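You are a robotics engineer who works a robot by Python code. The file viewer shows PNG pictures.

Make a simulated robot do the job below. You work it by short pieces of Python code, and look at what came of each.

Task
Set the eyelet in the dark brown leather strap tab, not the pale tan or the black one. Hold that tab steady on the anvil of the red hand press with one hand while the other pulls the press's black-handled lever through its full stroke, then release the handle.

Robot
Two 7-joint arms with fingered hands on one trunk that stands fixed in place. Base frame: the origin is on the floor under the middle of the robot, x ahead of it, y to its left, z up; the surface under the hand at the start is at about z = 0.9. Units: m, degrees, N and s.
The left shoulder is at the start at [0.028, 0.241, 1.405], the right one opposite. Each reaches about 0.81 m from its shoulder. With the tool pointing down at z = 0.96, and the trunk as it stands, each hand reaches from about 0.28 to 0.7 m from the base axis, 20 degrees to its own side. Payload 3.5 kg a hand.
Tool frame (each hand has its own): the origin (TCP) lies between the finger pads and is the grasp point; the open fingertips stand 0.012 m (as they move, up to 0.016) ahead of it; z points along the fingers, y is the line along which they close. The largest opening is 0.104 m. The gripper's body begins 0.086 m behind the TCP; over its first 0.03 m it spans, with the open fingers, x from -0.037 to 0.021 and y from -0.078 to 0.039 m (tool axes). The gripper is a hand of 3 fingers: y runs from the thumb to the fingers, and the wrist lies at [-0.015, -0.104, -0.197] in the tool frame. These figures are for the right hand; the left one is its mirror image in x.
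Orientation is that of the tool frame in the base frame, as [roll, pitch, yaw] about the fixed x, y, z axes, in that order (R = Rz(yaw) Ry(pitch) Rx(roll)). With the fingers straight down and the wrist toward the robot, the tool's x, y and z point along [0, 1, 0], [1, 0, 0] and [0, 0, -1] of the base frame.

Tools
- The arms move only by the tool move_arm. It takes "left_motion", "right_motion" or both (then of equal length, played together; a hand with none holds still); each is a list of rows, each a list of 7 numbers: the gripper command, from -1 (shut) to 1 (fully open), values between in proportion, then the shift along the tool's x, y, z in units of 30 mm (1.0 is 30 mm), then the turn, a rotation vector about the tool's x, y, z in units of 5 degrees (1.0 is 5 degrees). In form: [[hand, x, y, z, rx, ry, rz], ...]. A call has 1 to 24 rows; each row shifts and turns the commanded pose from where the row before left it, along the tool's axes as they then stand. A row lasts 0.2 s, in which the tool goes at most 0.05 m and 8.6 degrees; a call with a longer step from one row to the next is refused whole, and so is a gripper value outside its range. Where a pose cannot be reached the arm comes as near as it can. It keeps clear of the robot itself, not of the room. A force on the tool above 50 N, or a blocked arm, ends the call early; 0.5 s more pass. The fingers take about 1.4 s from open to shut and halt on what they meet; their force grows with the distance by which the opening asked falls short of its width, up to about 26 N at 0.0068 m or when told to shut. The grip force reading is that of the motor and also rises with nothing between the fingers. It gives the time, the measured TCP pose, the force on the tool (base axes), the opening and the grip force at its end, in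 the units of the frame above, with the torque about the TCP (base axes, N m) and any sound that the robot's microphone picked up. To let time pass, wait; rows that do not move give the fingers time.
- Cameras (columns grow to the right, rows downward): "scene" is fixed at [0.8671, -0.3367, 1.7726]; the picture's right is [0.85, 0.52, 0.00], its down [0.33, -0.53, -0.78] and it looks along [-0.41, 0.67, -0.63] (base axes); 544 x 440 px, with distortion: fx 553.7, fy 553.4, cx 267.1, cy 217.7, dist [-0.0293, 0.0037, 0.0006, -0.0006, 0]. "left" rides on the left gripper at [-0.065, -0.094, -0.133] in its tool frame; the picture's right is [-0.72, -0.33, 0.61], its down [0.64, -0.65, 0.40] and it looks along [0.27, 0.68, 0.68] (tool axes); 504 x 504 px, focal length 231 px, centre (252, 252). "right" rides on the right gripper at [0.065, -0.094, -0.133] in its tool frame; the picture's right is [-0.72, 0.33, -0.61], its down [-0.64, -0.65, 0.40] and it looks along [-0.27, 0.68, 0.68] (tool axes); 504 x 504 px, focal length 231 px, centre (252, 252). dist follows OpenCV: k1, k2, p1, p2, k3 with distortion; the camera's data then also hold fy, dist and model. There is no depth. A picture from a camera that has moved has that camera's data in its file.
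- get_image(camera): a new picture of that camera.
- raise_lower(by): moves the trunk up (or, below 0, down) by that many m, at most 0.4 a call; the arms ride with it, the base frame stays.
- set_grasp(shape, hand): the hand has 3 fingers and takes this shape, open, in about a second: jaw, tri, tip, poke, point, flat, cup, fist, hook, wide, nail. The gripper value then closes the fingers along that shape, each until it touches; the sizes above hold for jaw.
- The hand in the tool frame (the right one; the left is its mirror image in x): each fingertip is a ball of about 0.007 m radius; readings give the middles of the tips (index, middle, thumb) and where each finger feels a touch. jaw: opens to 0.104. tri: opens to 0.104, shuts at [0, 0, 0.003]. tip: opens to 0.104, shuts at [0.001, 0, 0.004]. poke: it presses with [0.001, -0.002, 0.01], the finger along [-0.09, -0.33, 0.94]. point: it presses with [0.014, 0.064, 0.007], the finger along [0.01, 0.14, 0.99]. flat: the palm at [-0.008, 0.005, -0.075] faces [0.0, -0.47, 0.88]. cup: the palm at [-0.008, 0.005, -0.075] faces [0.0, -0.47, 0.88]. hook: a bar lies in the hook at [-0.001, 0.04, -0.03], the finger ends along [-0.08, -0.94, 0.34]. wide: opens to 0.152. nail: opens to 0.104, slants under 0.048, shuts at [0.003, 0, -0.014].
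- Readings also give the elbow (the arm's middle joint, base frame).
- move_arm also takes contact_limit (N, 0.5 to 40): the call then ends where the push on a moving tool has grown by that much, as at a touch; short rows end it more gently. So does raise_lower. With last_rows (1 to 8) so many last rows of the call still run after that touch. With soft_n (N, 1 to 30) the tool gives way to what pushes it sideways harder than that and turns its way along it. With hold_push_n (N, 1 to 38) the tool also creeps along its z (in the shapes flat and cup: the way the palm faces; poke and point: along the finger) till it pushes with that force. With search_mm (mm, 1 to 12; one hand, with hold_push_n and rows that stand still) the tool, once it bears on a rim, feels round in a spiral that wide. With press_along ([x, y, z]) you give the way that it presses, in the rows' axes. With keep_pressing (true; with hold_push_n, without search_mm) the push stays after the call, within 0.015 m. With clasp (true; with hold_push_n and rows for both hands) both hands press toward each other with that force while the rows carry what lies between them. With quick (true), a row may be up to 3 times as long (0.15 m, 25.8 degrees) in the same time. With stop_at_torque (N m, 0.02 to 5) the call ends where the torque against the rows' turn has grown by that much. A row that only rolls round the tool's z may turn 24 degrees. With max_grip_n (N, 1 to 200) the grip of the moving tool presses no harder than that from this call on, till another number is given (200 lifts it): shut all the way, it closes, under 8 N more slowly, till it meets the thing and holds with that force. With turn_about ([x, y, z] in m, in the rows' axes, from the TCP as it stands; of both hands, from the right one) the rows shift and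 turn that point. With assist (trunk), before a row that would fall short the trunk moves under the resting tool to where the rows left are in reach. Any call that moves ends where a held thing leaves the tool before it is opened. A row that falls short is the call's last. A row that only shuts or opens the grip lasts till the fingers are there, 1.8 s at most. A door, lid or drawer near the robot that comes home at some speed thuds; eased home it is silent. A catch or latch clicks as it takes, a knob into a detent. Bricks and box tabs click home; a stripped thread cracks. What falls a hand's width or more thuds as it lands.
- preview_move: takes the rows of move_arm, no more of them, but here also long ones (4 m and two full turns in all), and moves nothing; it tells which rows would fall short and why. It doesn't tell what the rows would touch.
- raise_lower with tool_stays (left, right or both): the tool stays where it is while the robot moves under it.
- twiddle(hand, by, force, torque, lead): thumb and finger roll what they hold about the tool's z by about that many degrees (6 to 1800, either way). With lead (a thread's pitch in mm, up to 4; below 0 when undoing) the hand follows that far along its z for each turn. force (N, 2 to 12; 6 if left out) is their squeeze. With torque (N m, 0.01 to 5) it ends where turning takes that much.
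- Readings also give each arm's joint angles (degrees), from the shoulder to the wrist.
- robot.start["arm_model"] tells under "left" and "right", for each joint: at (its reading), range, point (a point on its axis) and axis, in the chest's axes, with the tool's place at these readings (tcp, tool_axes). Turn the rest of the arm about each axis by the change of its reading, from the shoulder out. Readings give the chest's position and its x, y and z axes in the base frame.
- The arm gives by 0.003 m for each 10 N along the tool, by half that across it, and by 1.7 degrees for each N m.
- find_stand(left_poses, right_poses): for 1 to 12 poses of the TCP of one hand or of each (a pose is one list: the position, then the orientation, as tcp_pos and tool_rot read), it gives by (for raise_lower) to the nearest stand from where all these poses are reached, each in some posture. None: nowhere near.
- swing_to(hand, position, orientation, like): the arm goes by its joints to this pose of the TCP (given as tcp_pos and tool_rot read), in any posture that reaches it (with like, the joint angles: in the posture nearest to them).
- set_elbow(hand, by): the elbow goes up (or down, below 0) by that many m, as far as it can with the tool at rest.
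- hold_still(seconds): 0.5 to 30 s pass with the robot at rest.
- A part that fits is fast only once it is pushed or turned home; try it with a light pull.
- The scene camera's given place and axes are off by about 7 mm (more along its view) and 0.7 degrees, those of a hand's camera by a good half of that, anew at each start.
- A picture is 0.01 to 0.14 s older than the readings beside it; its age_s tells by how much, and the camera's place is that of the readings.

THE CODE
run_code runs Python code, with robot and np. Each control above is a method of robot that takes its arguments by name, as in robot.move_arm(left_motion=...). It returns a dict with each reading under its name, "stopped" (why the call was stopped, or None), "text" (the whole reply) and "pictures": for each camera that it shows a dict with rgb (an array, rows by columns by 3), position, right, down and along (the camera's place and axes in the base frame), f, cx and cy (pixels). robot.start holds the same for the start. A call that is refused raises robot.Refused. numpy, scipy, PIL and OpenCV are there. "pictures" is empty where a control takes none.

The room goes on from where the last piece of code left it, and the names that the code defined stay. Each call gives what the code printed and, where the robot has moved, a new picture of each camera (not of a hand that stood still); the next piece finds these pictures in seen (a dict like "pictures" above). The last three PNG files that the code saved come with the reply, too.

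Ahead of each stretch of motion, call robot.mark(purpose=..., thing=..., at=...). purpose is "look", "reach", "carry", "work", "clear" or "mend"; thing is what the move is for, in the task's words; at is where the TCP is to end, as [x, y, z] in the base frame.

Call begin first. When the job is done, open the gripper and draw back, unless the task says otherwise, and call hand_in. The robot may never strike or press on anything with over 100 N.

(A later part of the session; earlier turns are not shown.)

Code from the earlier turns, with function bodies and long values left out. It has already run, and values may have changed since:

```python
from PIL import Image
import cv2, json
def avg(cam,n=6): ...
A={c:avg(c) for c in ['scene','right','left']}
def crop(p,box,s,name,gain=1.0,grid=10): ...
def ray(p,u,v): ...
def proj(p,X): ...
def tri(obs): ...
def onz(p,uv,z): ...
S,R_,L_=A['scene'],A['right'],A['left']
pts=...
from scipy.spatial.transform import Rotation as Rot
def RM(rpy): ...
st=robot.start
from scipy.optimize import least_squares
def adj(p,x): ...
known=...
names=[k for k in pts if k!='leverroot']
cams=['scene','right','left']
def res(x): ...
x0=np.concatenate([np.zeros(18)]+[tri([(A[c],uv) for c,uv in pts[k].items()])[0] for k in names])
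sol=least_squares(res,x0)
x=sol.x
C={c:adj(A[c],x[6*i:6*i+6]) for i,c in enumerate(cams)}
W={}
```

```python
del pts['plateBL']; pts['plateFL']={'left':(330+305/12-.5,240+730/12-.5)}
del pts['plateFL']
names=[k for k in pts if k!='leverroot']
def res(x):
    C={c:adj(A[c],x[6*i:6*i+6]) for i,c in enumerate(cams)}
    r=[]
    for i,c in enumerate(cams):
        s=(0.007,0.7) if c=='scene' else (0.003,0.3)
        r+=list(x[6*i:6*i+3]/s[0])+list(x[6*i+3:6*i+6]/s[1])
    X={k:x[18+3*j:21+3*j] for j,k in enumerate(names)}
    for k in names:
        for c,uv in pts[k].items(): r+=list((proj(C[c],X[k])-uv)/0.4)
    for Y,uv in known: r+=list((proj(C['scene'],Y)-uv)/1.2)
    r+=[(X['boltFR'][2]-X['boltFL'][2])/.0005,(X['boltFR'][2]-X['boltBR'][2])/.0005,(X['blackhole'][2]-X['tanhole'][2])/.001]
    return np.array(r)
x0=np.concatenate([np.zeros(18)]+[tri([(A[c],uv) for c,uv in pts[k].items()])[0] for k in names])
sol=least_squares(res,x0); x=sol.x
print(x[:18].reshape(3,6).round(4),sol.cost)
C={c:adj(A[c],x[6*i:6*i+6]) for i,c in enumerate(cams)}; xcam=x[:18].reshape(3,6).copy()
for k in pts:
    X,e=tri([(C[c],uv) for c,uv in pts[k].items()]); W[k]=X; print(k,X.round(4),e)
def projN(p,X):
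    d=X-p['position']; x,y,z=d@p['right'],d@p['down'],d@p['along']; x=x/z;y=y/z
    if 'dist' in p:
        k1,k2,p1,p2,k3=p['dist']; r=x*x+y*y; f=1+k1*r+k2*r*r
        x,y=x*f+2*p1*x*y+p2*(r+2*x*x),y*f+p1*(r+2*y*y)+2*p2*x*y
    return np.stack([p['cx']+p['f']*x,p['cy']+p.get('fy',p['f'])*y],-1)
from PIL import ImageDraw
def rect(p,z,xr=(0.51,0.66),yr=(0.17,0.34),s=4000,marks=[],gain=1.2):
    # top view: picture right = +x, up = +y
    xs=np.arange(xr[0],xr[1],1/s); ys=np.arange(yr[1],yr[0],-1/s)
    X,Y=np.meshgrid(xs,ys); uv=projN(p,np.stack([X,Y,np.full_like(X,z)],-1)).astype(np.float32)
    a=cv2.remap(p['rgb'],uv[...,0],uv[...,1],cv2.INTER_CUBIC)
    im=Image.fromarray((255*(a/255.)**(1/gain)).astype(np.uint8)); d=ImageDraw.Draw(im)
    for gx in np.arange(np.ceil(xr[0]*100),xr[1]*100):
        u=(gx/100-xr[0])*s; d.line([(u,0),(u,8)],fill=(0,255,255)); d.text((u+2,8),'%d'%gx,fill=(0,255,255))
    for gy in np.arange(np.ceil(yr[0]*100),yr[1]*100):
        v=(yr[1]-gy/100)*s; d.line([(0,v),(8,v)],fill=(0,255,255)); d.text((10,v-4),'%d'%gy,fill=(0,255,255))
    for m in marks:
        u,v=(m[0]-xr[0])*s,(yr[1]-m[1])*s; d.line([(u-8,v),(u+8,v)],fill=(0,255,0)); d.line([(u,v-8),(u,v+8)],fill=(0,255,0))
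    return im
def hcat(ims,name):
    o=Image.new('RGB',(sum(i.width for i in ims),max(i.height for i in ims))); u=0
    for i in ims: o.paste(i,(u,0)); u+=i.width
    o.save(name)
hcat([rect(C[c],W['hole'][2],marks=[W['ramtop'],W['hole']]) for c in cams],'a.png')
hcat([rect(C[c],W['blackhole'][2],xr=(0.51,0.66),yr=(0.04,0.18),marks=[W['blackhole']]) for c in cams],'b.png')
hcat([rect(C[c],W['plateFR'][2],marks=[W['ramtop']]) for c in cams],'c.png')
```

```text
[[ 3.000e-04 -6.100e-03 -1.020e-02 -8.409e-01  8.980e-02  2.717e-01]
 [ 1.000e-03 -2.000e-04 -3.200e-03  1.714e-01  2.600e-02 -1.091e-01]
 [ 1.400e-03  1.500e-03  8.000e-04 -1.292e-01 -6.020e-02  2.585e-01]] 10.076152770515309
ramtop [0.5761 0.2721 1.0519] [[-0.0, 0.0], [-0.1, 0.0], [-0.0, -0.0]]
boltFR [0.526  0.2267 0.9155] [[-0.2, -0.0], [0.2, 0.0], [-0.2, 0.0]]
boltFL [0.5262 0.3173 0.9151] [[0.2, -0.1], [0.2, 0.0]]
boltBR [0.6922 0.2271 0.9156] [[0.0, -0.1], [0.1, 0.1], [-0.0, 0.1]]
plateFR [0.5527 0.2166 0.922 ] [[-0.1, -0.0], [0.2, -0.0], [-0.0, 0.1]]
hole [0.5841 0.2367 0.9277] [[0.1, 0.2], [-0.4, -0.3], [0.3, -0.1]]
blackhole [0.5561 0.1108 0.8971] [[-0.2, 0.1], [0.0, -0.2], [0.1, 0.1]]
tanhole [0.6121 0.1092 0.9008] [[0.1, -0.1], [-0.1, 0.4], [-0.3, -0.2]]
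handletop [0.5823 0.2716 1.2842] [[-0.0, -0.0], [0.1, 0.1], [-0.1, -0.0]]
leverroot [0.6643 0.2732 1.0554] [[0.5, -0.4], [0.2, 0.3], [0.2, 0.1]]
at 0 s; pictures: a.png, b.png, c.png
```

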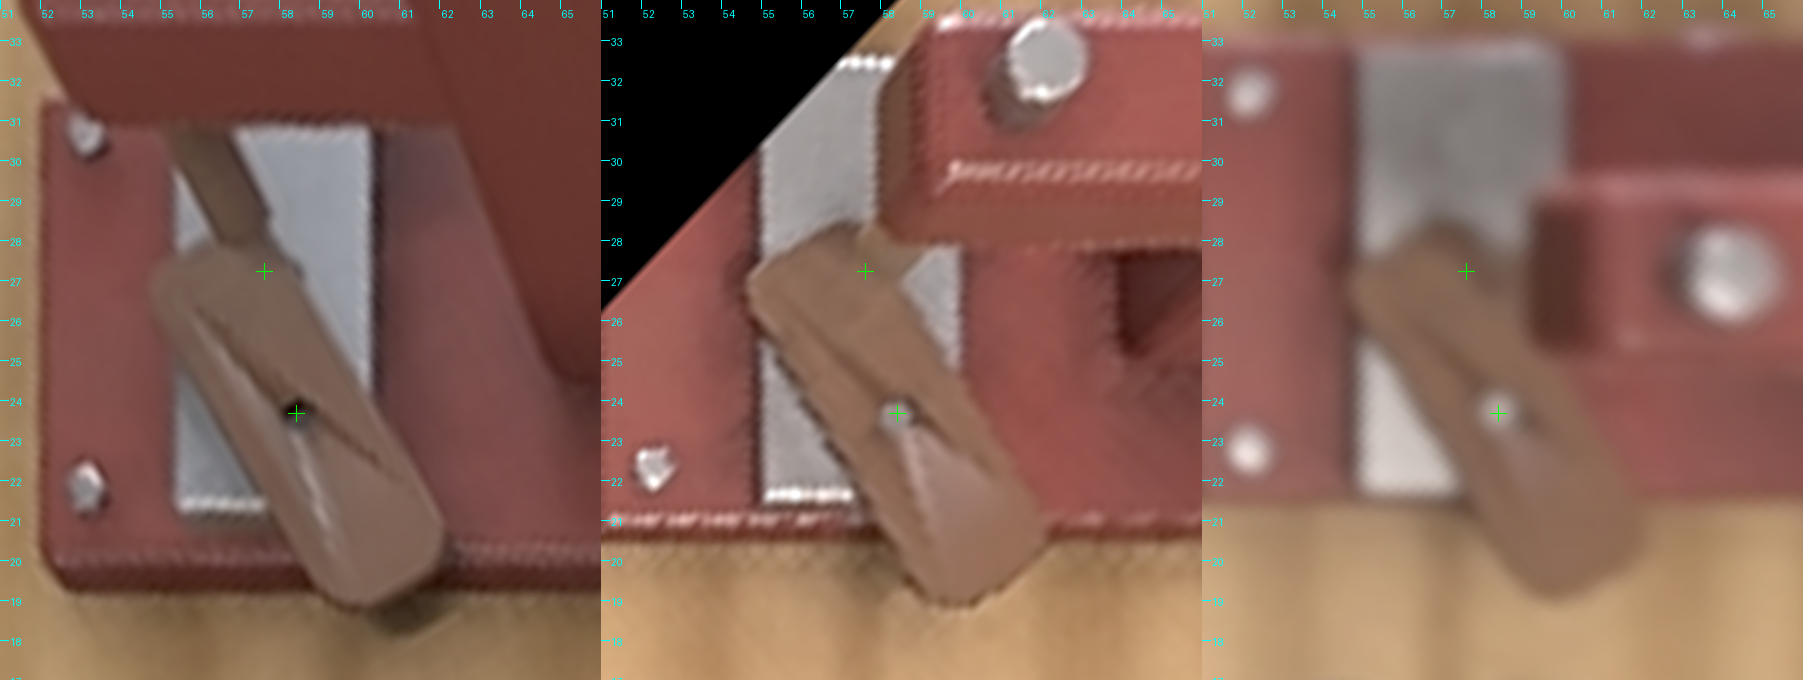

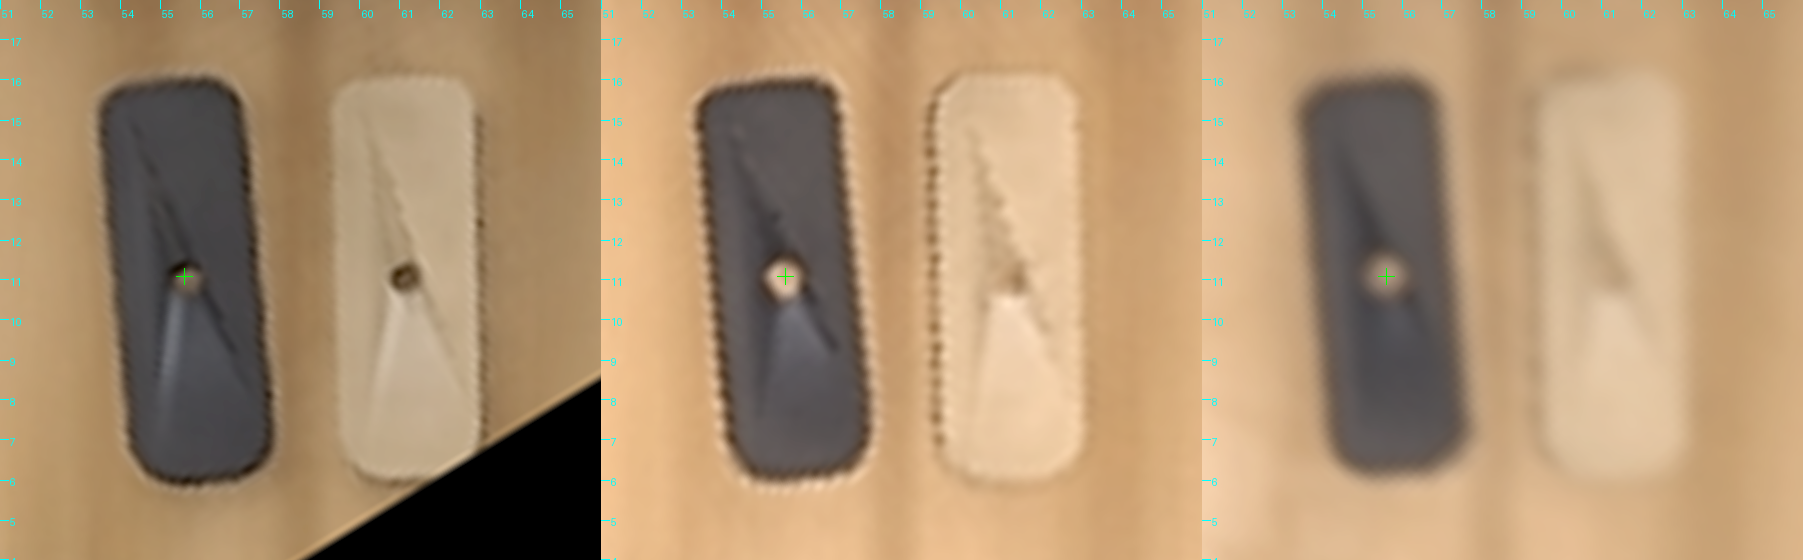

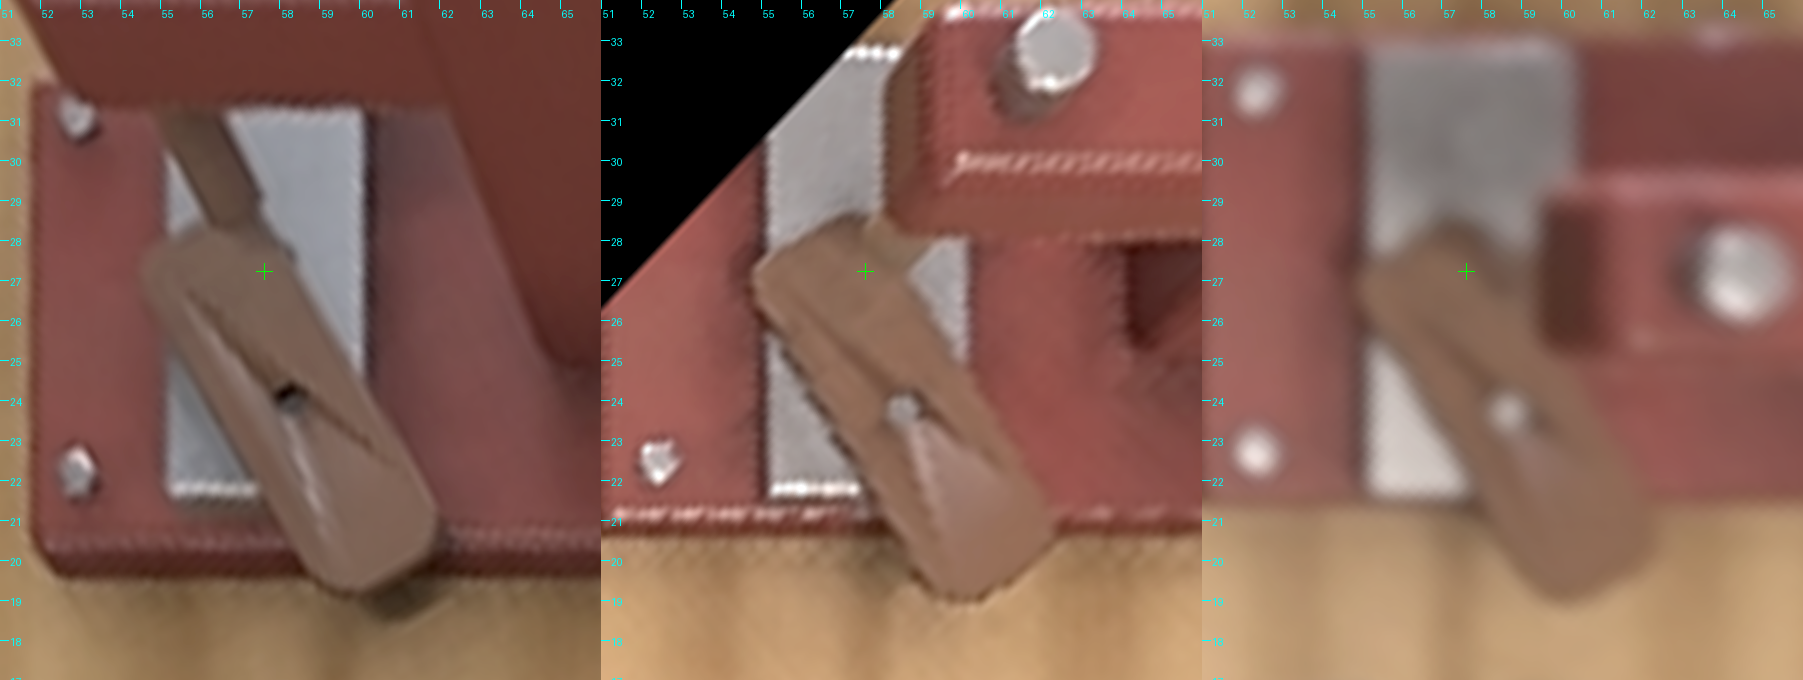

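```python
def rpy(R): return Rot.from_matrix(R).as_euler('xyz',degrees=True)
def pose(p,R): return [float(v) for v in list(p)+list(rpy(R))]
def Rtab(phi,th):
    phi,th=np.radians([phi,th]); a=np.array([-np.sin(phi),np.cos(phi),0]); y=np.array([np.cos(phi),np.sin(phi),0])
    z=a*np.sin(th)+np.array([0,0,-np.cos(th)]); return np.stack([np.cross(y,z),y,z],1)
def Rlev(al,be=0,ga=0):
    al=np.radians(al); u=np.array([-np.sin(al),0,np.cos(al)]); y=np.array([np.cos(al),0,np.sin(al)]); z=np.array([0,-1.,0])
    R=np.stack([np.cross(y,z),y,z],1)
    return R@Rot.from_euler('y',be,degrees=True).as_matrix()@Rot.from_euler('x',ga,degrees=True).as_matrix()
piv=np.array([0.669,0.272,1.042])
def plev(al,r=0.225): return piv+r*np.array([-np.sin(np.radians(al)),0,np.cos(np.radians(al))])
for th in [25,35,45,55]:
    rp=[pose([0.604,0.2045,0.935],Rtab(32,th)),pose([0.576,0.234,0.935],Rtab(0,th))]
    try: print(th,robot.find_stand(right_poses=rp)['text'])
    except Exception as e: print(th,e)
lp=[pose(plev(a),Rlev(a)) for a in [20,40,60,80,90]]
print(robot.find_stand(left_poses=lp)['text'])
print(robot.find_stand(left_poses=lp,right_poses=[pose([0.604,0.2045,0.935],Rtab(32,45)),pose([0.576,0.234,0.935],Rtab(0,45))])['text'])
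def recty(p,y,xr=(0.52,0.72),zr=(0.89,1.31),s=2200,gain=1.3):
    xs=np.arange(xr[0],xr[1],1/s); zs=np.arange(zr[1],zr[0],-1/s)
    X,Z=np.meshgrid(xs,zs); uv=projN(p,np.stack([X,np.full_like(X,y),Z],-1)).astype(np.float32)
    a=cv2.remap(p['rgb'],uv[...,0],uv[...,1],cv2.INTER_CUBIC)
    im=Image.fromarray((255*(a/255.)**(1/gain)).astype(np.uint8)); d=ImageDraw.Draw(im)
    for gx in np.arange(np.ceil(xr[0]*100),xr[1]*100):
        u=(gx/100-xr[0])*s; d.line([(u,0),(u,8)],fill=(0,255,255)); d.text((u+2,8),'%d'%gx,fill=(0,255,255))
    for gy in np.arange(np.ceil(zr[0]*100),zr[1]*100):
        v=(zr[1]-gy/100)*s; d.line([(0,v),(8,v)],fill=(0,255,255)); d.text((10,v-4),'%d'%gy,fill=(0,255,255))
    return im
hcat([recty(C['scene'],0.272),recty(C['right'],0.272),recty(C['scene'],0.252),recty(C['right'],0.252)],'a.png')
```

```text
25 by: -0.4
35 by: -0.5
45 by: -0.5
55 by: -0.5
by: -0.3
by: -0.5
at 0 s; pictures: scene, a.png
```

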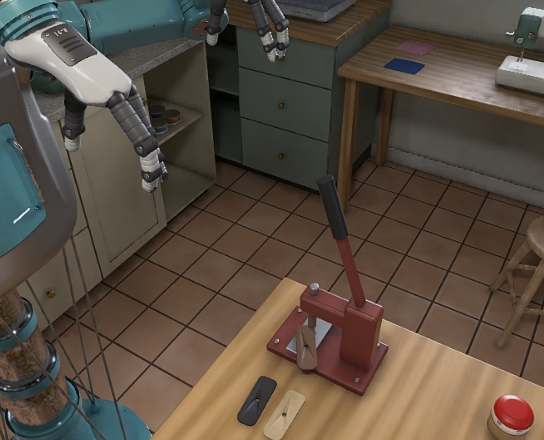

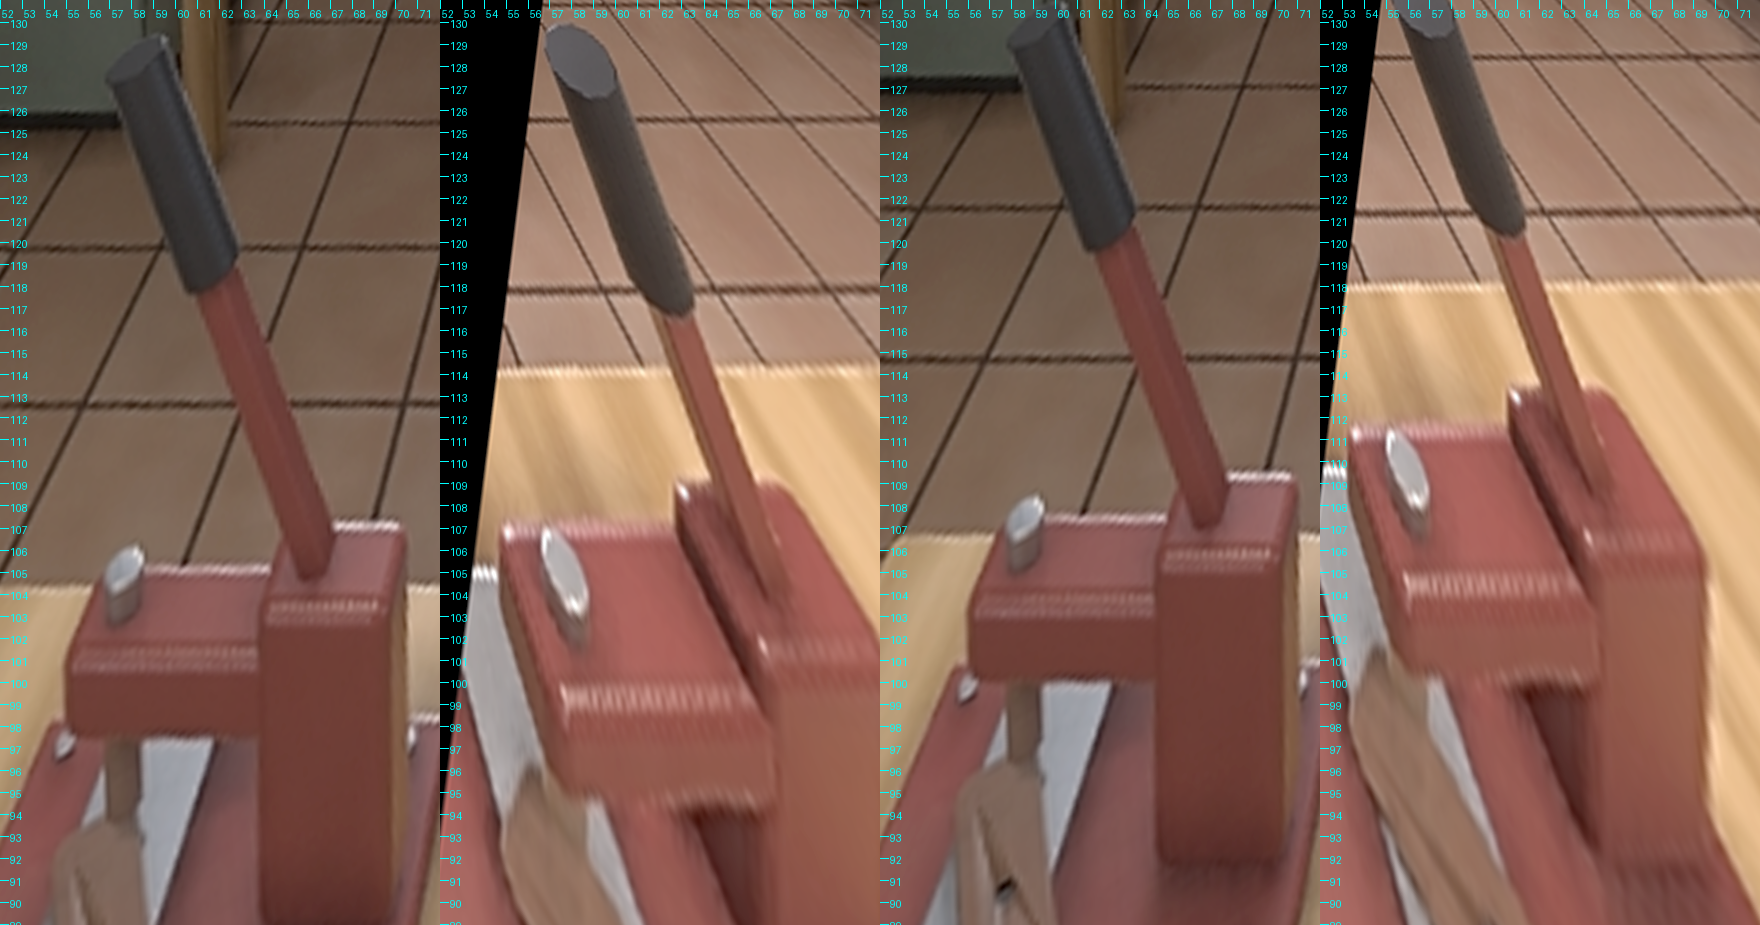

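```python
import time
print('table corner',onz(C['scene'],(285,277),0.895),onz(C['scene'],(153,437),0.895),onz(C['scene'],(543,382),0.895))
am=st['arm_model']
def fk(h,q,chest=None):
    m=am[h]; R=np.eye(3); t=np.zeros(3); P=[]
    for i in range(7):
        p=np.array(m['point'][i]); a=np.array(m['axis'][i]); a=a/np.linalg.norm(a)
        P.append(R@p+t)
        Ri=Rot.from_rotvec(a*np.radians(q[i]-m['at'][i])).as_matrix()
        t=R@(p-Ri@p)+t; R=R@Ri
    p=R@np.array(m['tcp'])+t; Rt=R@np.array(m['tool_axes']).T; P=np.array(P)
    if chest is not None:
        cp,cR=chest; p=cp+cR@p; Rt=cR@Rt; P=cp+P@cR.T
    return p,Rt,P
def chest(r): return np.array(r['chest position']),np.array(r['chest axes']).T
print(fk('right',st['right_joint angles'],chest(st)))
for e in [2,10,20,30,45]:
    q=list(st['right_joint angles']); q[3]=e; P=fk('right',q)[2]; print(e,np.linalg.norm(P[5]-P[1]))
t0=time.time()
def stand(**k):
    r=robot.find_stand(**k); return r['text']
for phi in [32,20,10,0,-20]:
    print(phi,[stand(right_poses=[pose([0.604,0.2045,0.935],Rtab(phi,th))]) for th in [0,15,30,45,60]],[stand(right_poses=[pose([0.576,0.234,0.935],Rtab(phi,th))]) for th in [15,30,45,60]])
print(time.time()-t0)
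```

```text
table corner [0.44536758 0.39815902 0.895     ] [ 0.44571553 -0.03937273  0.895     ] [0.98155517 0.41090433 0.895     ]
(array([ 0.47586334, -0.01971554,  1.44897832]), array([[ 1.42799353e-03,  9.99918738e-01,  7.55502191e-04],
       [ 9.99998346e-01, -1.42668712e-03,  1.22377828e-03],
       [ 1.22020080e-03,  7.53789537e-04, -9.99918905e-01]]), array([[ 0.0279593 , -0.173304  ,  1.405346  ],
       [ 0.0279459 , -0.240304  ,  1.405346  ],
       [ 0.1089461 , -0.26043545,  1.44042714],
       [ 0.3002365 , -0.280313  ,  1.53194417],
       [ 0.34027454, -0.2077663 ,  1.5753943 ],
       [ 0.371293  , -0.03493001,  1.64611681],
       [ 0.40442873, -0.03491468,  1.60227405]]))
2 0.580836408844587
10 0.5827273376778649
20 0.5811052051126817
30 0.5750675714225314
45 0.557842223820523
32 ['by: -0.4', 'by: -0.4', 'by: -0.5', 'by: -0.5', 'by: -0.5'] ['by: -0.4', 'by: -0.4', 'by: -0.5', 'by: -0.5']
20 ['by: None', 'by: -0.4', 'by: -0.4', 'by: -0.5', 'by: -0.5'] ['by: -0.4', 'by: -0.4', 'by: -0.5', 'by: -0.5']
10 ['by: None', 'by: -0.4', 'by: -0.4', 'by: -0.5', 'by: -0.4'] ['by: -0.4', 'by: -0.4', 'by: -0.5', 'by: -0.4']
0 ['by: None', 'by: -0.4', 'by: -0.4', 'by: -0.4', 'by: -0.4'] ['by: -0.4', 'by: -0.4', 'by: -0.4', 'by: -0.4']
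-20 ['by: None', 'by: None', 'by: -0.4', 'by: -0.4', 'by: -0.4'] ['by: None', 'by: -0.4', 'by: -0.4', 'by: -0.4']
8.765321254730225
at 0 s; pictures: scene
```

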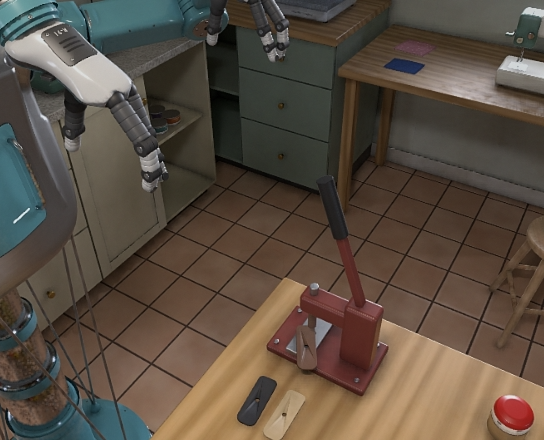

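```python
R0=RM([180,0,90])@Rot.from_euler('x',35,degrees=True).as_matrix()
R1=RM([180,0,90])@Rot.from_euler('x',-35,degrees=True).as_matrix()
print(R0[:,2],R1[:,2])
Rp=R0 if R0[0,2]>0 else R1
wr=np.array([-0.015,-0.104,-0.197])
for zw in [0.8,0.9,1.0,1.1,1.2,1.3]:
    out=[]
    for xw in np.arange(0.50,0.90,0.02):
        p=np.array([xw,-0.24,zw])-Rp@wr
        out.append('%.2f:%s'%(xw,stand(right_poses=[pose(p,Rp)])[4:]))
        if 'None' in out[-1] and xw>0.6: break
    print(zw,' '.join(out))
```

```text
[-5.73576436e-01  1.27359553e-16 -8.19152044e-01] [ 5.73576436e-01 -1.27359553e-16 -8.19152044e-01]
0.8 0.50:-0.4 0.52:-0.4 0.54:-0.4 0.56:-0.4 0.58:-0.5 0.60:-0.5 0.62:-0.5 0.64:-0.5 0.66:-0.5 0.68:-0.5 0.70:-0.5 0.72:-0.5 0.74:None
0.9 0.50:-0.3 0.52:-0.3 0.54:-0.4 0.56:-0.4 0.58:-0.4 0.60:-0.4 0.62:-0.5 0.64:-0.5 0.66:-0.5 0.68:-0.5 0.70:-0.5 0.72:-0.5 0.74:-0.5 0.76:None
1.0 0.50:-0.3 0.52:-0.3 0.54:-0.3 0.56:-0.4 0.58:-0.4 0.60:-0.4 0.62:-0.5 0.64:-0.5 0.66:-0.5 0.68:-0.5 0.70:-0.5 0.72:-0.5 0.74:None
1.1 0.50:-0.2 0.52:-0.2 0.54:-0.3 0.56:-0.3 0.58:-0.4 0.60:-0.4 0.62:-0.5 0.64:-0.5 0.66:-0.5 0.68:-0.5 0.70:-0.5 0.72:None
1.2 0.50:-0.1 0.52:-0.2 0.54:-0.3 0.56:-0.3 0.58:-0.4 0.60:-0.4 0.62:-0.4 0.64:-0.4 0.66:None
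1.3 0.50:-0.1 0.52:-0.2 0.54:-0.2 0.56:-0.2 0.58:-0.2 0.60:-0.2 0.62:None
at 0 s; pictures: scene
```

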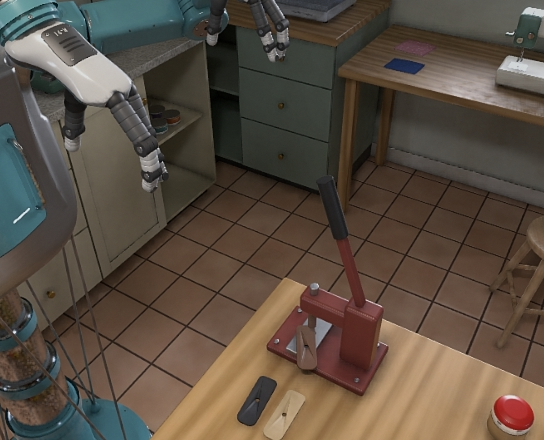

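```python
from scipy.spatial.transform import Slerp
def cur(r,h): return np.array(r[h+'_tcp_pos']),RM(r[h+'_tool_rot'])
def rows_from(p,R,poses,grips):
    out=[]
    for (q,Q),g in zip(poses,grips):
        d=R.T@(q-p)/0.03; w=Rot.from_matrix(R.T@Q).as_rotvec(degrees=True)/5
        out.append([float(g)]+[float(v) for v in d]+[float(v) for v in w]); p,R=q,Q
    return out
def ease(n,k=0.3):
    t=(np.arange(n)+.5)/n; v=np.minimum(1,np.minimum(t,1-t)/k+0.15); return np.cumsum(v)/v.sum()
def path(p0,R0,p1,R1,n,via=None,s=None):
    s=ease(n) if s is None else s; sl=Slerp([0,1],Rot.from_matrix([R0,R1])); out=[]
    for t in s:
        t=min(max(t,0),1)
        p=p0+(p1-p0)*t if via is None else (1-t)**2*p0+2*t*(1-t)*np.array(via)+t*t*p1
        out.append((p,sl(t).as_matrix()))
    return out
def ik(h,p,R,q0,ch):
    rg=np.array(am[h]['range']); q0=np.clip(np.array(q0,float),rg[:,0]+.1,rg[:,1]-.1); mid=rg.mean(1); half=(rg[:,1]-rg[:,0])/2
    def f(q):
        a,B,_=fk(h,q,ch)
        return np.concatenate([(a-p)*1000,Rot.from_matrix(B@R.T).as_rotvec(degrees=True)*3,(q-q0)*0.02,((q-mid)/half)**5*0.5])
    s=least_squares(f,q0,bounds=(rg[:,0],rg[:,1])); return s.x,np.linalg.norm(s.fun[:6])
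def chest_est(by):
    pit=np.interp(-by,[0,.2,.3,.4,.5],[1.3,2,6,13,25]); R=Rot.from_euler('y',pit,degrees=True).as_matrix()
    return np.array([0.35*np.sin(np.radians(pit)),0,1.4058+by]),R
def sim(h,q,seq):
    for name,poses,chs in seq:
        em=0
        for (p,R),ch in zip(poses,chs):
            q,e=ik(h,p,R,q,ch); em=max(em,e)
        print(h,name,q.round(0),'err',round(em,1),'elbow',fk(h,q,ch)[2][3].round(2),'wrist',fk(h,q,ch)[2][5].round(2))
    return q
piv=np.array([0.667,0.272,1.050])
c0=chest(st); c4=chest_est(-0.4); cs=[chest_est(b) for b in np.linspace(0,-0.4,10)]
pl,Rl=cur(st,'left'); pr,Rr=cur(st,'right')
Lpre=np.array([0.54,0.365,1.27]); Rpre=np.array([0.51,0.06,1.45])
sim('left',st['left_joint angles'],[('pre',path(pl,Rl,Lpre,Rlev(20),12),[c0]*12),('lower',[(Lpre,Rlev(20))]*10,cs),
  ('grip',path(Lpre,Rlev(20),plev(20,.215),Rlev(20),4),[c4]*4)]+[('a%d'%a,[(plev(a,.215),Rlev(a))],[c4]) for a in range(30,101,10)])
for th in [30,40]:
  Rt=Rtab(32,th)
  sim('right',st['right_joint angles'],[('pre',path(pr,Rr,Rpre,Rt,10),[c0]*10),('lower',[(Rpre+[0,0,b],Rt) for b in np.linspace(0,-.4,10)],cs),
  ('grip',path(Rpre+[0,0,-.4],Rt,np.array([.604,.2045,.935]),Rt,8),[c4]*8),('slide',path(np.array([.604,.2045,.935]),Rt,np.array([.576,.234,.935]),Rtab(0,45),5),[c4]*5)])
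# finger geometry from the scene picture
for nm,uv,yy in [('mcp',(115,98),-0.032),('pip',(141,147),-0.032),('dip',(148,175),-0.032),('tip',(149.3,185),-0.032),('thumb ip',(70,131),-0.02),('thumb',(72,143.8),-0.02),('thumb base',(76,100),-0.02)]:
    o,d=ray(C['scene'],*uv); X=o+d*(yy-o[1])/d[1]; print(nm,(Rr.T@(X-pr)).round(3))
```

```text
left pre [ 42.  42. -10.  44. 140. -78. -20.] err 0.0 elbow [0.2  0.44 1.25] wrist [0.45 0.56 1.22]
left lower [ 96.  53. -13.  64. 120. -73.  38.] err 0.0 elbow [0.29 0.48 1.01] wrist [0.45 0.56 1.22]
left grip [ 92.  44. -17.  72. 113. -61.  40.] err 0.0 elbow [0.32 0.44 0.99] wrist [0.5  0.47 1.2 ]
left a30 [ 81.  45.  -8.  83. 116. -58.  33.] err 0.0 elbow [0.31 0.45 0.95] wrist [0.48 0.47 1.17]
left a40 [ 70.  43.   2.  91. 119. -56.  24.] err 0.0 elbow [0.3  0.45 0.91] wrist [0.46 0.47 1.14]
left a50 [ 62.  38.  11.  97. 121. -58.  13.] err 0.0 elbow [0.29 0.43 0.87] wrist [0.45 0.47 1.1 ]
left a60 [ 56.  31.  18. 100. 124. -63.   1.] err 0.0 elbow [0.29 0.41 0.83] wrist [0.44 0.47 1.06]
left a70 [ 52.  25.  24. 101. 127. -70. -11.] err 0.0 elbow [0.29 0.38 0.81] wrist [0.44 0.47 1.02]
left a80 [ 49.  19.  27.  99. 130. -78. -24.] err 0.0 elbow [0.28 0.35 0.79] wrist [0.45 0.47 0.98]
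left a90 [ 48.  15.  30.  94. 133. -88. -36.] err 0.0 elbow [0.28 0.33 0.78] wrist [0.47 0.47 0.95]
left a100 [ 49.  13.  30.  87. 135. -98. -49.] err 0.0 elbow [0.29 0.32 0.78] wrist [0.49 0.47 0.91]
right pre [ 102.   11.  -64.   65.  -84.   74. -145.] err 0.0 elbow [ 0.32 -0.27  1.48] wrist [ 0.48 -0.09  1.61]
right lower [ 113.   18.  -62.   86.  -87.   75. -129.] err 0.0 elbow [ 0.39 -0.31  1.07] wrist [ 0.48 -0.09  1.21]
right grip [ 108.  -15.  -71.   37.  -90.   60. -153.] err 0.0 elbow [ 0.38 -0.14  1.03] wrist [0.57 0.05 1.1 ]
right slide [ 106.   -6.  -81.   74. -126.   55.  -75.] err 0.0 elbow [ 0.39 -0.18  1.02] wrist [0.47 0.08 1.06]
right pre [  97.   13.  -60.   66.  -81.   71. -144.] err 0.0 elbow [ 0.32 -0.28  1.45] wrist [ 0.49 -0.11  1.59]
right lower [ 107.   20.  -57.   88.  -85.   72. -128.] err 0.0 elbow [ 0.39 -0.32  1.04] wrist [ 0.49 -0.11  1.19]
right grip [ 103.  -12.  -65.   39.  -87.   58. -154.] err 0.0 elbow [ 0.39 -0.15  1.01] wrist [0.59 0.03 1.08]
right slide [ 104.   -6.  -79.   74. -128.   57.  -77.] err 0.0 elbow [ 0.39 -0.18  1.01] wrist [0.47 0.08 1.06]
mcp [-0.012  0.036 -0.084]
pip [-0.012  0.058 -0.039]
dip [-0.012  0.061 -0.008]
tip [-0.012  0.06   0.004]
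thumb ip [ 0.    -0.057 -0.015]
thumb [ 0.    -0.06   0.001]
thumb base [ 0.    -0.035 -0.058]
at 0 s; pictures: none, as the robot has not moved
```

```python
BE=30
def Lgrip(al,r=0.213,depth=0.008):
    R=Rlev(al,BE); return plev(al,r)+depth*R[:,2],R
pg,Rg=Lgrip(20); Lpre=pg-0.085*Rg[:,2]; Rpre=np.array([0.52,0.08,1.43]); Rt=Rtab(32,40)
q=sim('left',st['left_joint angles'],[('pre',path(pl,Rl,Lpre,Rg,12),[c0]*12),('lower',[(Lpre,Rg)]*10,cs),
  ('grip',path(Lpre,Rg,pg,Rg,4),[c4]*4)]+[('a%d'%a,[Lgrip(a)],[c4]) for a in range(30,101,10)])
n=12
Lr=rows_from(pl,Rl,path(pl,Rl,Lpre,Rg,n),np.linspace(1,0.6,n))
Rr_=rows_from(pr,Rr,path(pr,Rr,Rpre,Rt,n),np.linspace(1,0.1,n))
print(np.linalg.norm(np.array(Lr)[:,4:],axis=1).max()*5,Lpre)
pv=robot.preview_move(left_motion=Lr,right_motion=Rr_); print(pv['text'])
```

```text
left pre [ 44.  51. -19.  68. 118. -55.  -9.] err 0.0 elbow [0.18 0.47 1.28] wrist [0.45 0.52 1.33]
left lower [125.  43. -32.  45.  97. -87.  26.] err 0.0 elbow [0.3  0.44 1.11] wrist [0.45 0.52 1.33]
left grip [111.  46. -32.  69.  98. -75.  39.] err 0.0 elbow [0.31 0.45 1.06] wrist [0.47 0.44 1.29]
left a30 [ 99.  54. -26.  86. 100. -65.  38.] err 0.0 elbow [0.29 0.48 1.01] wrist [0.43 0.44 1.25]
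left a40 [ 83.  60. -16. 100. 103. -54.  34.] err 0.0 elbow [0.25 0.5  0.97] wrist [0.4  0.44 1.21]
left a50 [ 63.  60.   1. 111. 103. -46.  26.] err 0.0 elbow [0.23 0.5  0.93] wrist [0.37 0.44 1.16]
left a60 [ 47.  51.  16. 118. 104. -45.  14.] err 0.0 elbow [0.22 0.48 0.87] wrist [0.36 0.44 1.11]
left a70 [ 38.  39.  25. 122. 107. -47.  -3.] err 0.0 elbow [0.22 0.44 0.81] wrist [0.35 0.44 1.05]
left a80 [ 34.  27.  30. 122. 114. -53. -23.] err 0.0 elbow [0.21 0.39 0.76] wrist [0.36 0.44 1.  ]
left a90 [ 32.  16.  33. 119. 120. -62. -42.] err 0.0 elbow [0.21 0.34 0.74] wrist [0.37 0.44 0.95]
left a100 [ 32.   9.  35. 111. 126. -73. -60.] err 0.0 elbow [0.22 0.3  0.73] wrist [0.4  0.44 0.9 ]
6.6867657598341275 [0.58098193 0.33868396 1.28633269]
every row is in reach
left fingertips at the last pose, as now bent (base frame): [[0.634, 0.334, 1.31], [0.64, 0.342, 1.296], [0.526, 0.338, 1.265]]
right fingertips at the last pose, as now bent (base frame): [[0.566, 0.117, 1.432], [0.573, 0.107, 1.42], [0.47, 0.05, 1.429]]
at 0 s; pictures: scene
```

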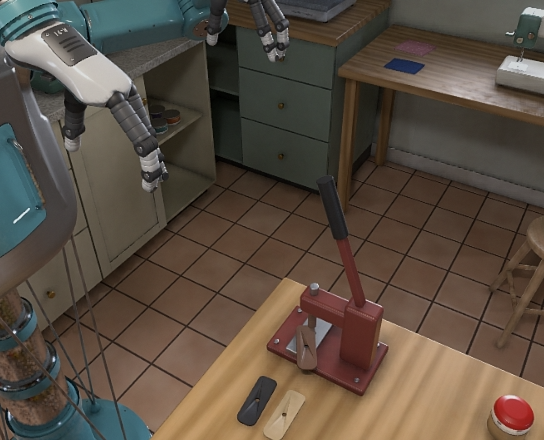

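```python
robot.mark(purpose='reach',thing='dark brown leather strap tab (right hand) and the black-handled lever (left hand)',at=[0.604,0.2045,0.93])
r=robot.set_grasp(shape='tip',hand='right'); print(r['right_fingertips'])
r=robot.move_arm(left_motion=Lr,right_motion=Rr_); print(r['text'])
```

```text
[[0.0009, 0.0583, 0.0031], [-0.0089, -0.0028, -0.0427], [0.0006, -0.0588, 0.0018]]
t: 3.9
left_tcp_pos: [0.5799, 0.3391, 1.2871]
left_tool_rot: [144.1, 54.3, 59.3]
left_wrist_force: [-1.0, -1.0, -0.2]
left_moment: [-0.01, 0.01, -0.01]
left_width: 0.0862
left_grip_force: 0.1
left_shape: jaw
left_fingertips: [[-0.0044, 0.0491, 0.0066], [0.011, 0.0481, 0.0039], [0.0, -0.0491, 0.0032]]
left_joint angles: [44.0, 49.7, -16.7, 68.2, 116.0, -57.0, -7.8]
left_elbow: [0.1888, 0.4672, 1.271]
right_tcp_pos: [0.5193, 0.0804, 1.43]
right_tool_rot: [179.8, -40.3, 122.0]
right_wrist_force: [0.6, -0.1, -1.1]
right_moment: [-0.01, 0.01, 0.02]
right_width: 0.0576
right_grip_force: 0.1
right_shape: tip
right_fingertips: [[0.0004, 0.0342, 0.0039], [-0.0095, -0.005, -0.047], [-0.0005, -0.0383, 0.0027]]
right_joint angles: [94.0, 8.4, -55.8, 62.5, -87.0, 72.0, -145.1]
right_elbow: [0.3309, -0.2618, 1.4294]
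left joints allow a turn about the tool's z of: [40.0, -120.0]
right joints allow a turn about the tool's z of: [60.0, -20.0]
trunk travel left (down, up): [-0.5, 0.254]
chest position: [0.0078, 0.0002, 1.4021]
chest axes: [[0.9997, 0.0, -0.0236], [0.0, 1.0, 0.0001], [0.0236, -0.0001, 0.9997]]
at 4 s; pictures: scene, right, left
```

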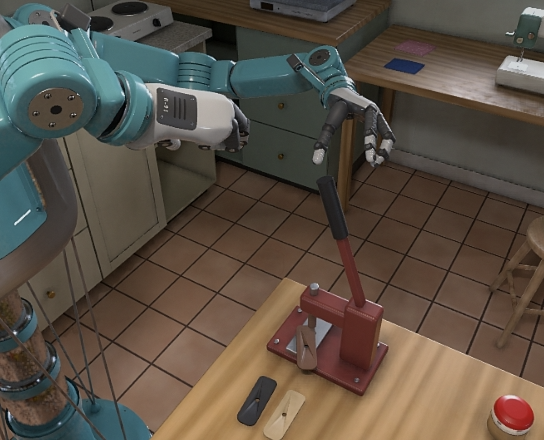

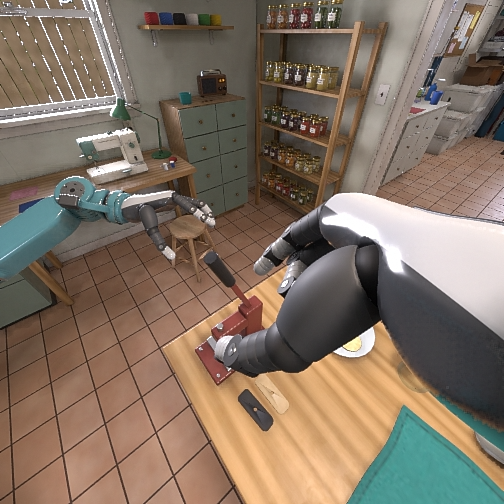

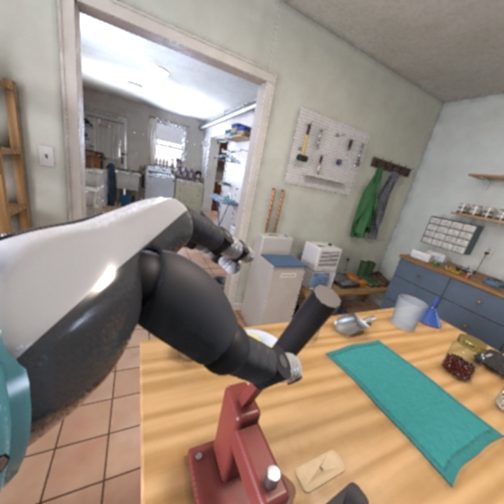

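```python
V1={c:dict(seen[c]) for c in cams}; r1=r
robot.mark(purpose='reach',thing='dark brown leather strap tab',at=[0.52,0.08,1.03])
r=robot.raise_lower(by=-0.4,tool_stays='left'); print(r['text'])
```

```text
t: 10.4
left_tcp_pos: [0.5795, 0.3402, 1.2882]
left_tool_rot: [144.1, 54.2, 59.4]
left_wrist_force: [0.2, -0.1, -0.3]
left_moment: [-0.02, 0.01, 0.01]
left_width: 0.0828
left_grip_force: 0.0
left_shape: jaw
left_fingertips: [[-0.0062, 0.0483, 0.0035], [0.011, 0.0481, 0.0039], [0.0, -0.0507, 0.0025]]
left_joint angles: [127.5, 49.1, -28.3, 58.5, 99.0, -88.6, 34.1]
left_elbow: [0.3312, 0.4578, 1.0875]
right_tcp_pos: [0.5201, 0.0809, 1.0317]
right_tool_rot: [179.9, -40.0, 121.8]
right_wrist_force: [-0.2, -0.3, 0.3]
right_moment: [0.0, 0.01, -0.03]
right_width: 0.0564
right_grip_force: 0.1
right_shape: tip
right_fingertips: [[-0.0001, 0.0347, 0.0044], [-0.0095, -0.005, -0.047], [-0.0005, -0.0377, 0.0031]]
right_joint angles: [109.0, 18.1, -55.1, 96.8, -92.3, 72.4, -119.3]
right_elbow: [0.4363, -0.3136, 1.0128]
trunk travel left (down, up): [-0.1, 0.654]
chest position: [0.1211, -0.0012, 1.007]
chest axes: [[0.9412, 0.0, -0.3379], [0.0, 1.0, 0.0], [0.3379, 0.0, 0.9412]]
at 10 s; pictures: scene, right, left
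```

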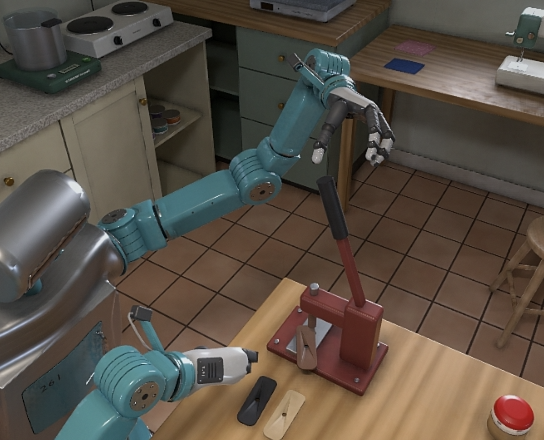

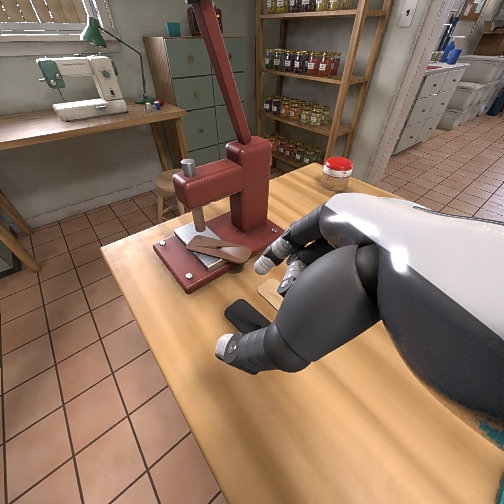

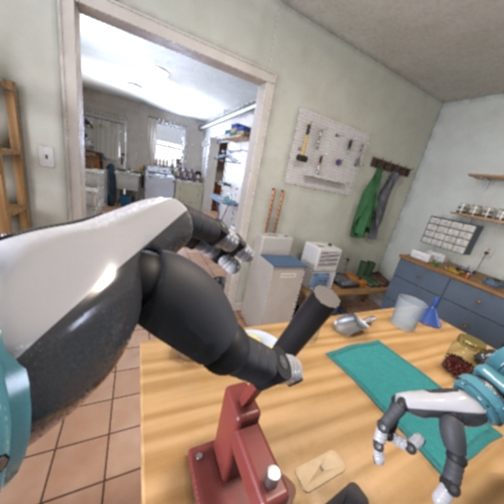

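```python
V2={c:avg(c) for c in cams}; r2=r
def handadj(c,p):
    # carry the start's correction along with the camera
    i=cams.index(c); a=A[c]; Ba=np.stack([a['right'],a['down'],a['along']],1); Bp=np.stack([p['right'],p['down'],p['along']],1)
    T=Bp@Ba.T; return adj(p,np.concatenate([T@xcam[i,:3],T@xcam[i,3:]]))
C2={c:handadj(c,V2[c]) for c in cams}
for k in W: print(k,proj(C2['right'],W[k]).round(1),proj(C2['left'],W[k]).round(1))
crop(V2['right'],(148,150,288,300),7,'a.png',1.2)
crop(V2['left'],(180,280,360,504),5,'b.png',1.2)
crop(V2['right'],(170,200,260,280),12,'c.png',1.2,grid=5)
```

```text
ramtop [186.7 163.9] [272.4 468.4]
boltFR [188.5 276.3] [299.3 568.9]
boltFL [162.5 243.9] [232.8 618. ]
boltBR [272.8 230.8] [247.1 435. ]
plateFR [207.5 268.6] [295.  532.8]
hole [217.7 249.1] [272.3 508. ]
blackhole [255.8 328.4] [342.6 504.6]
tanhole [287.9 303.9] [321.1 464. ]
handletop [ 117.  -249.3] [324.8 292.2]
leverroot [242.5 144.8] [243.4 399.6]
plateBL [199.8 223.6] [208.3 527. ]
at 10 s; pictures: a.png, b.png, c.png
```

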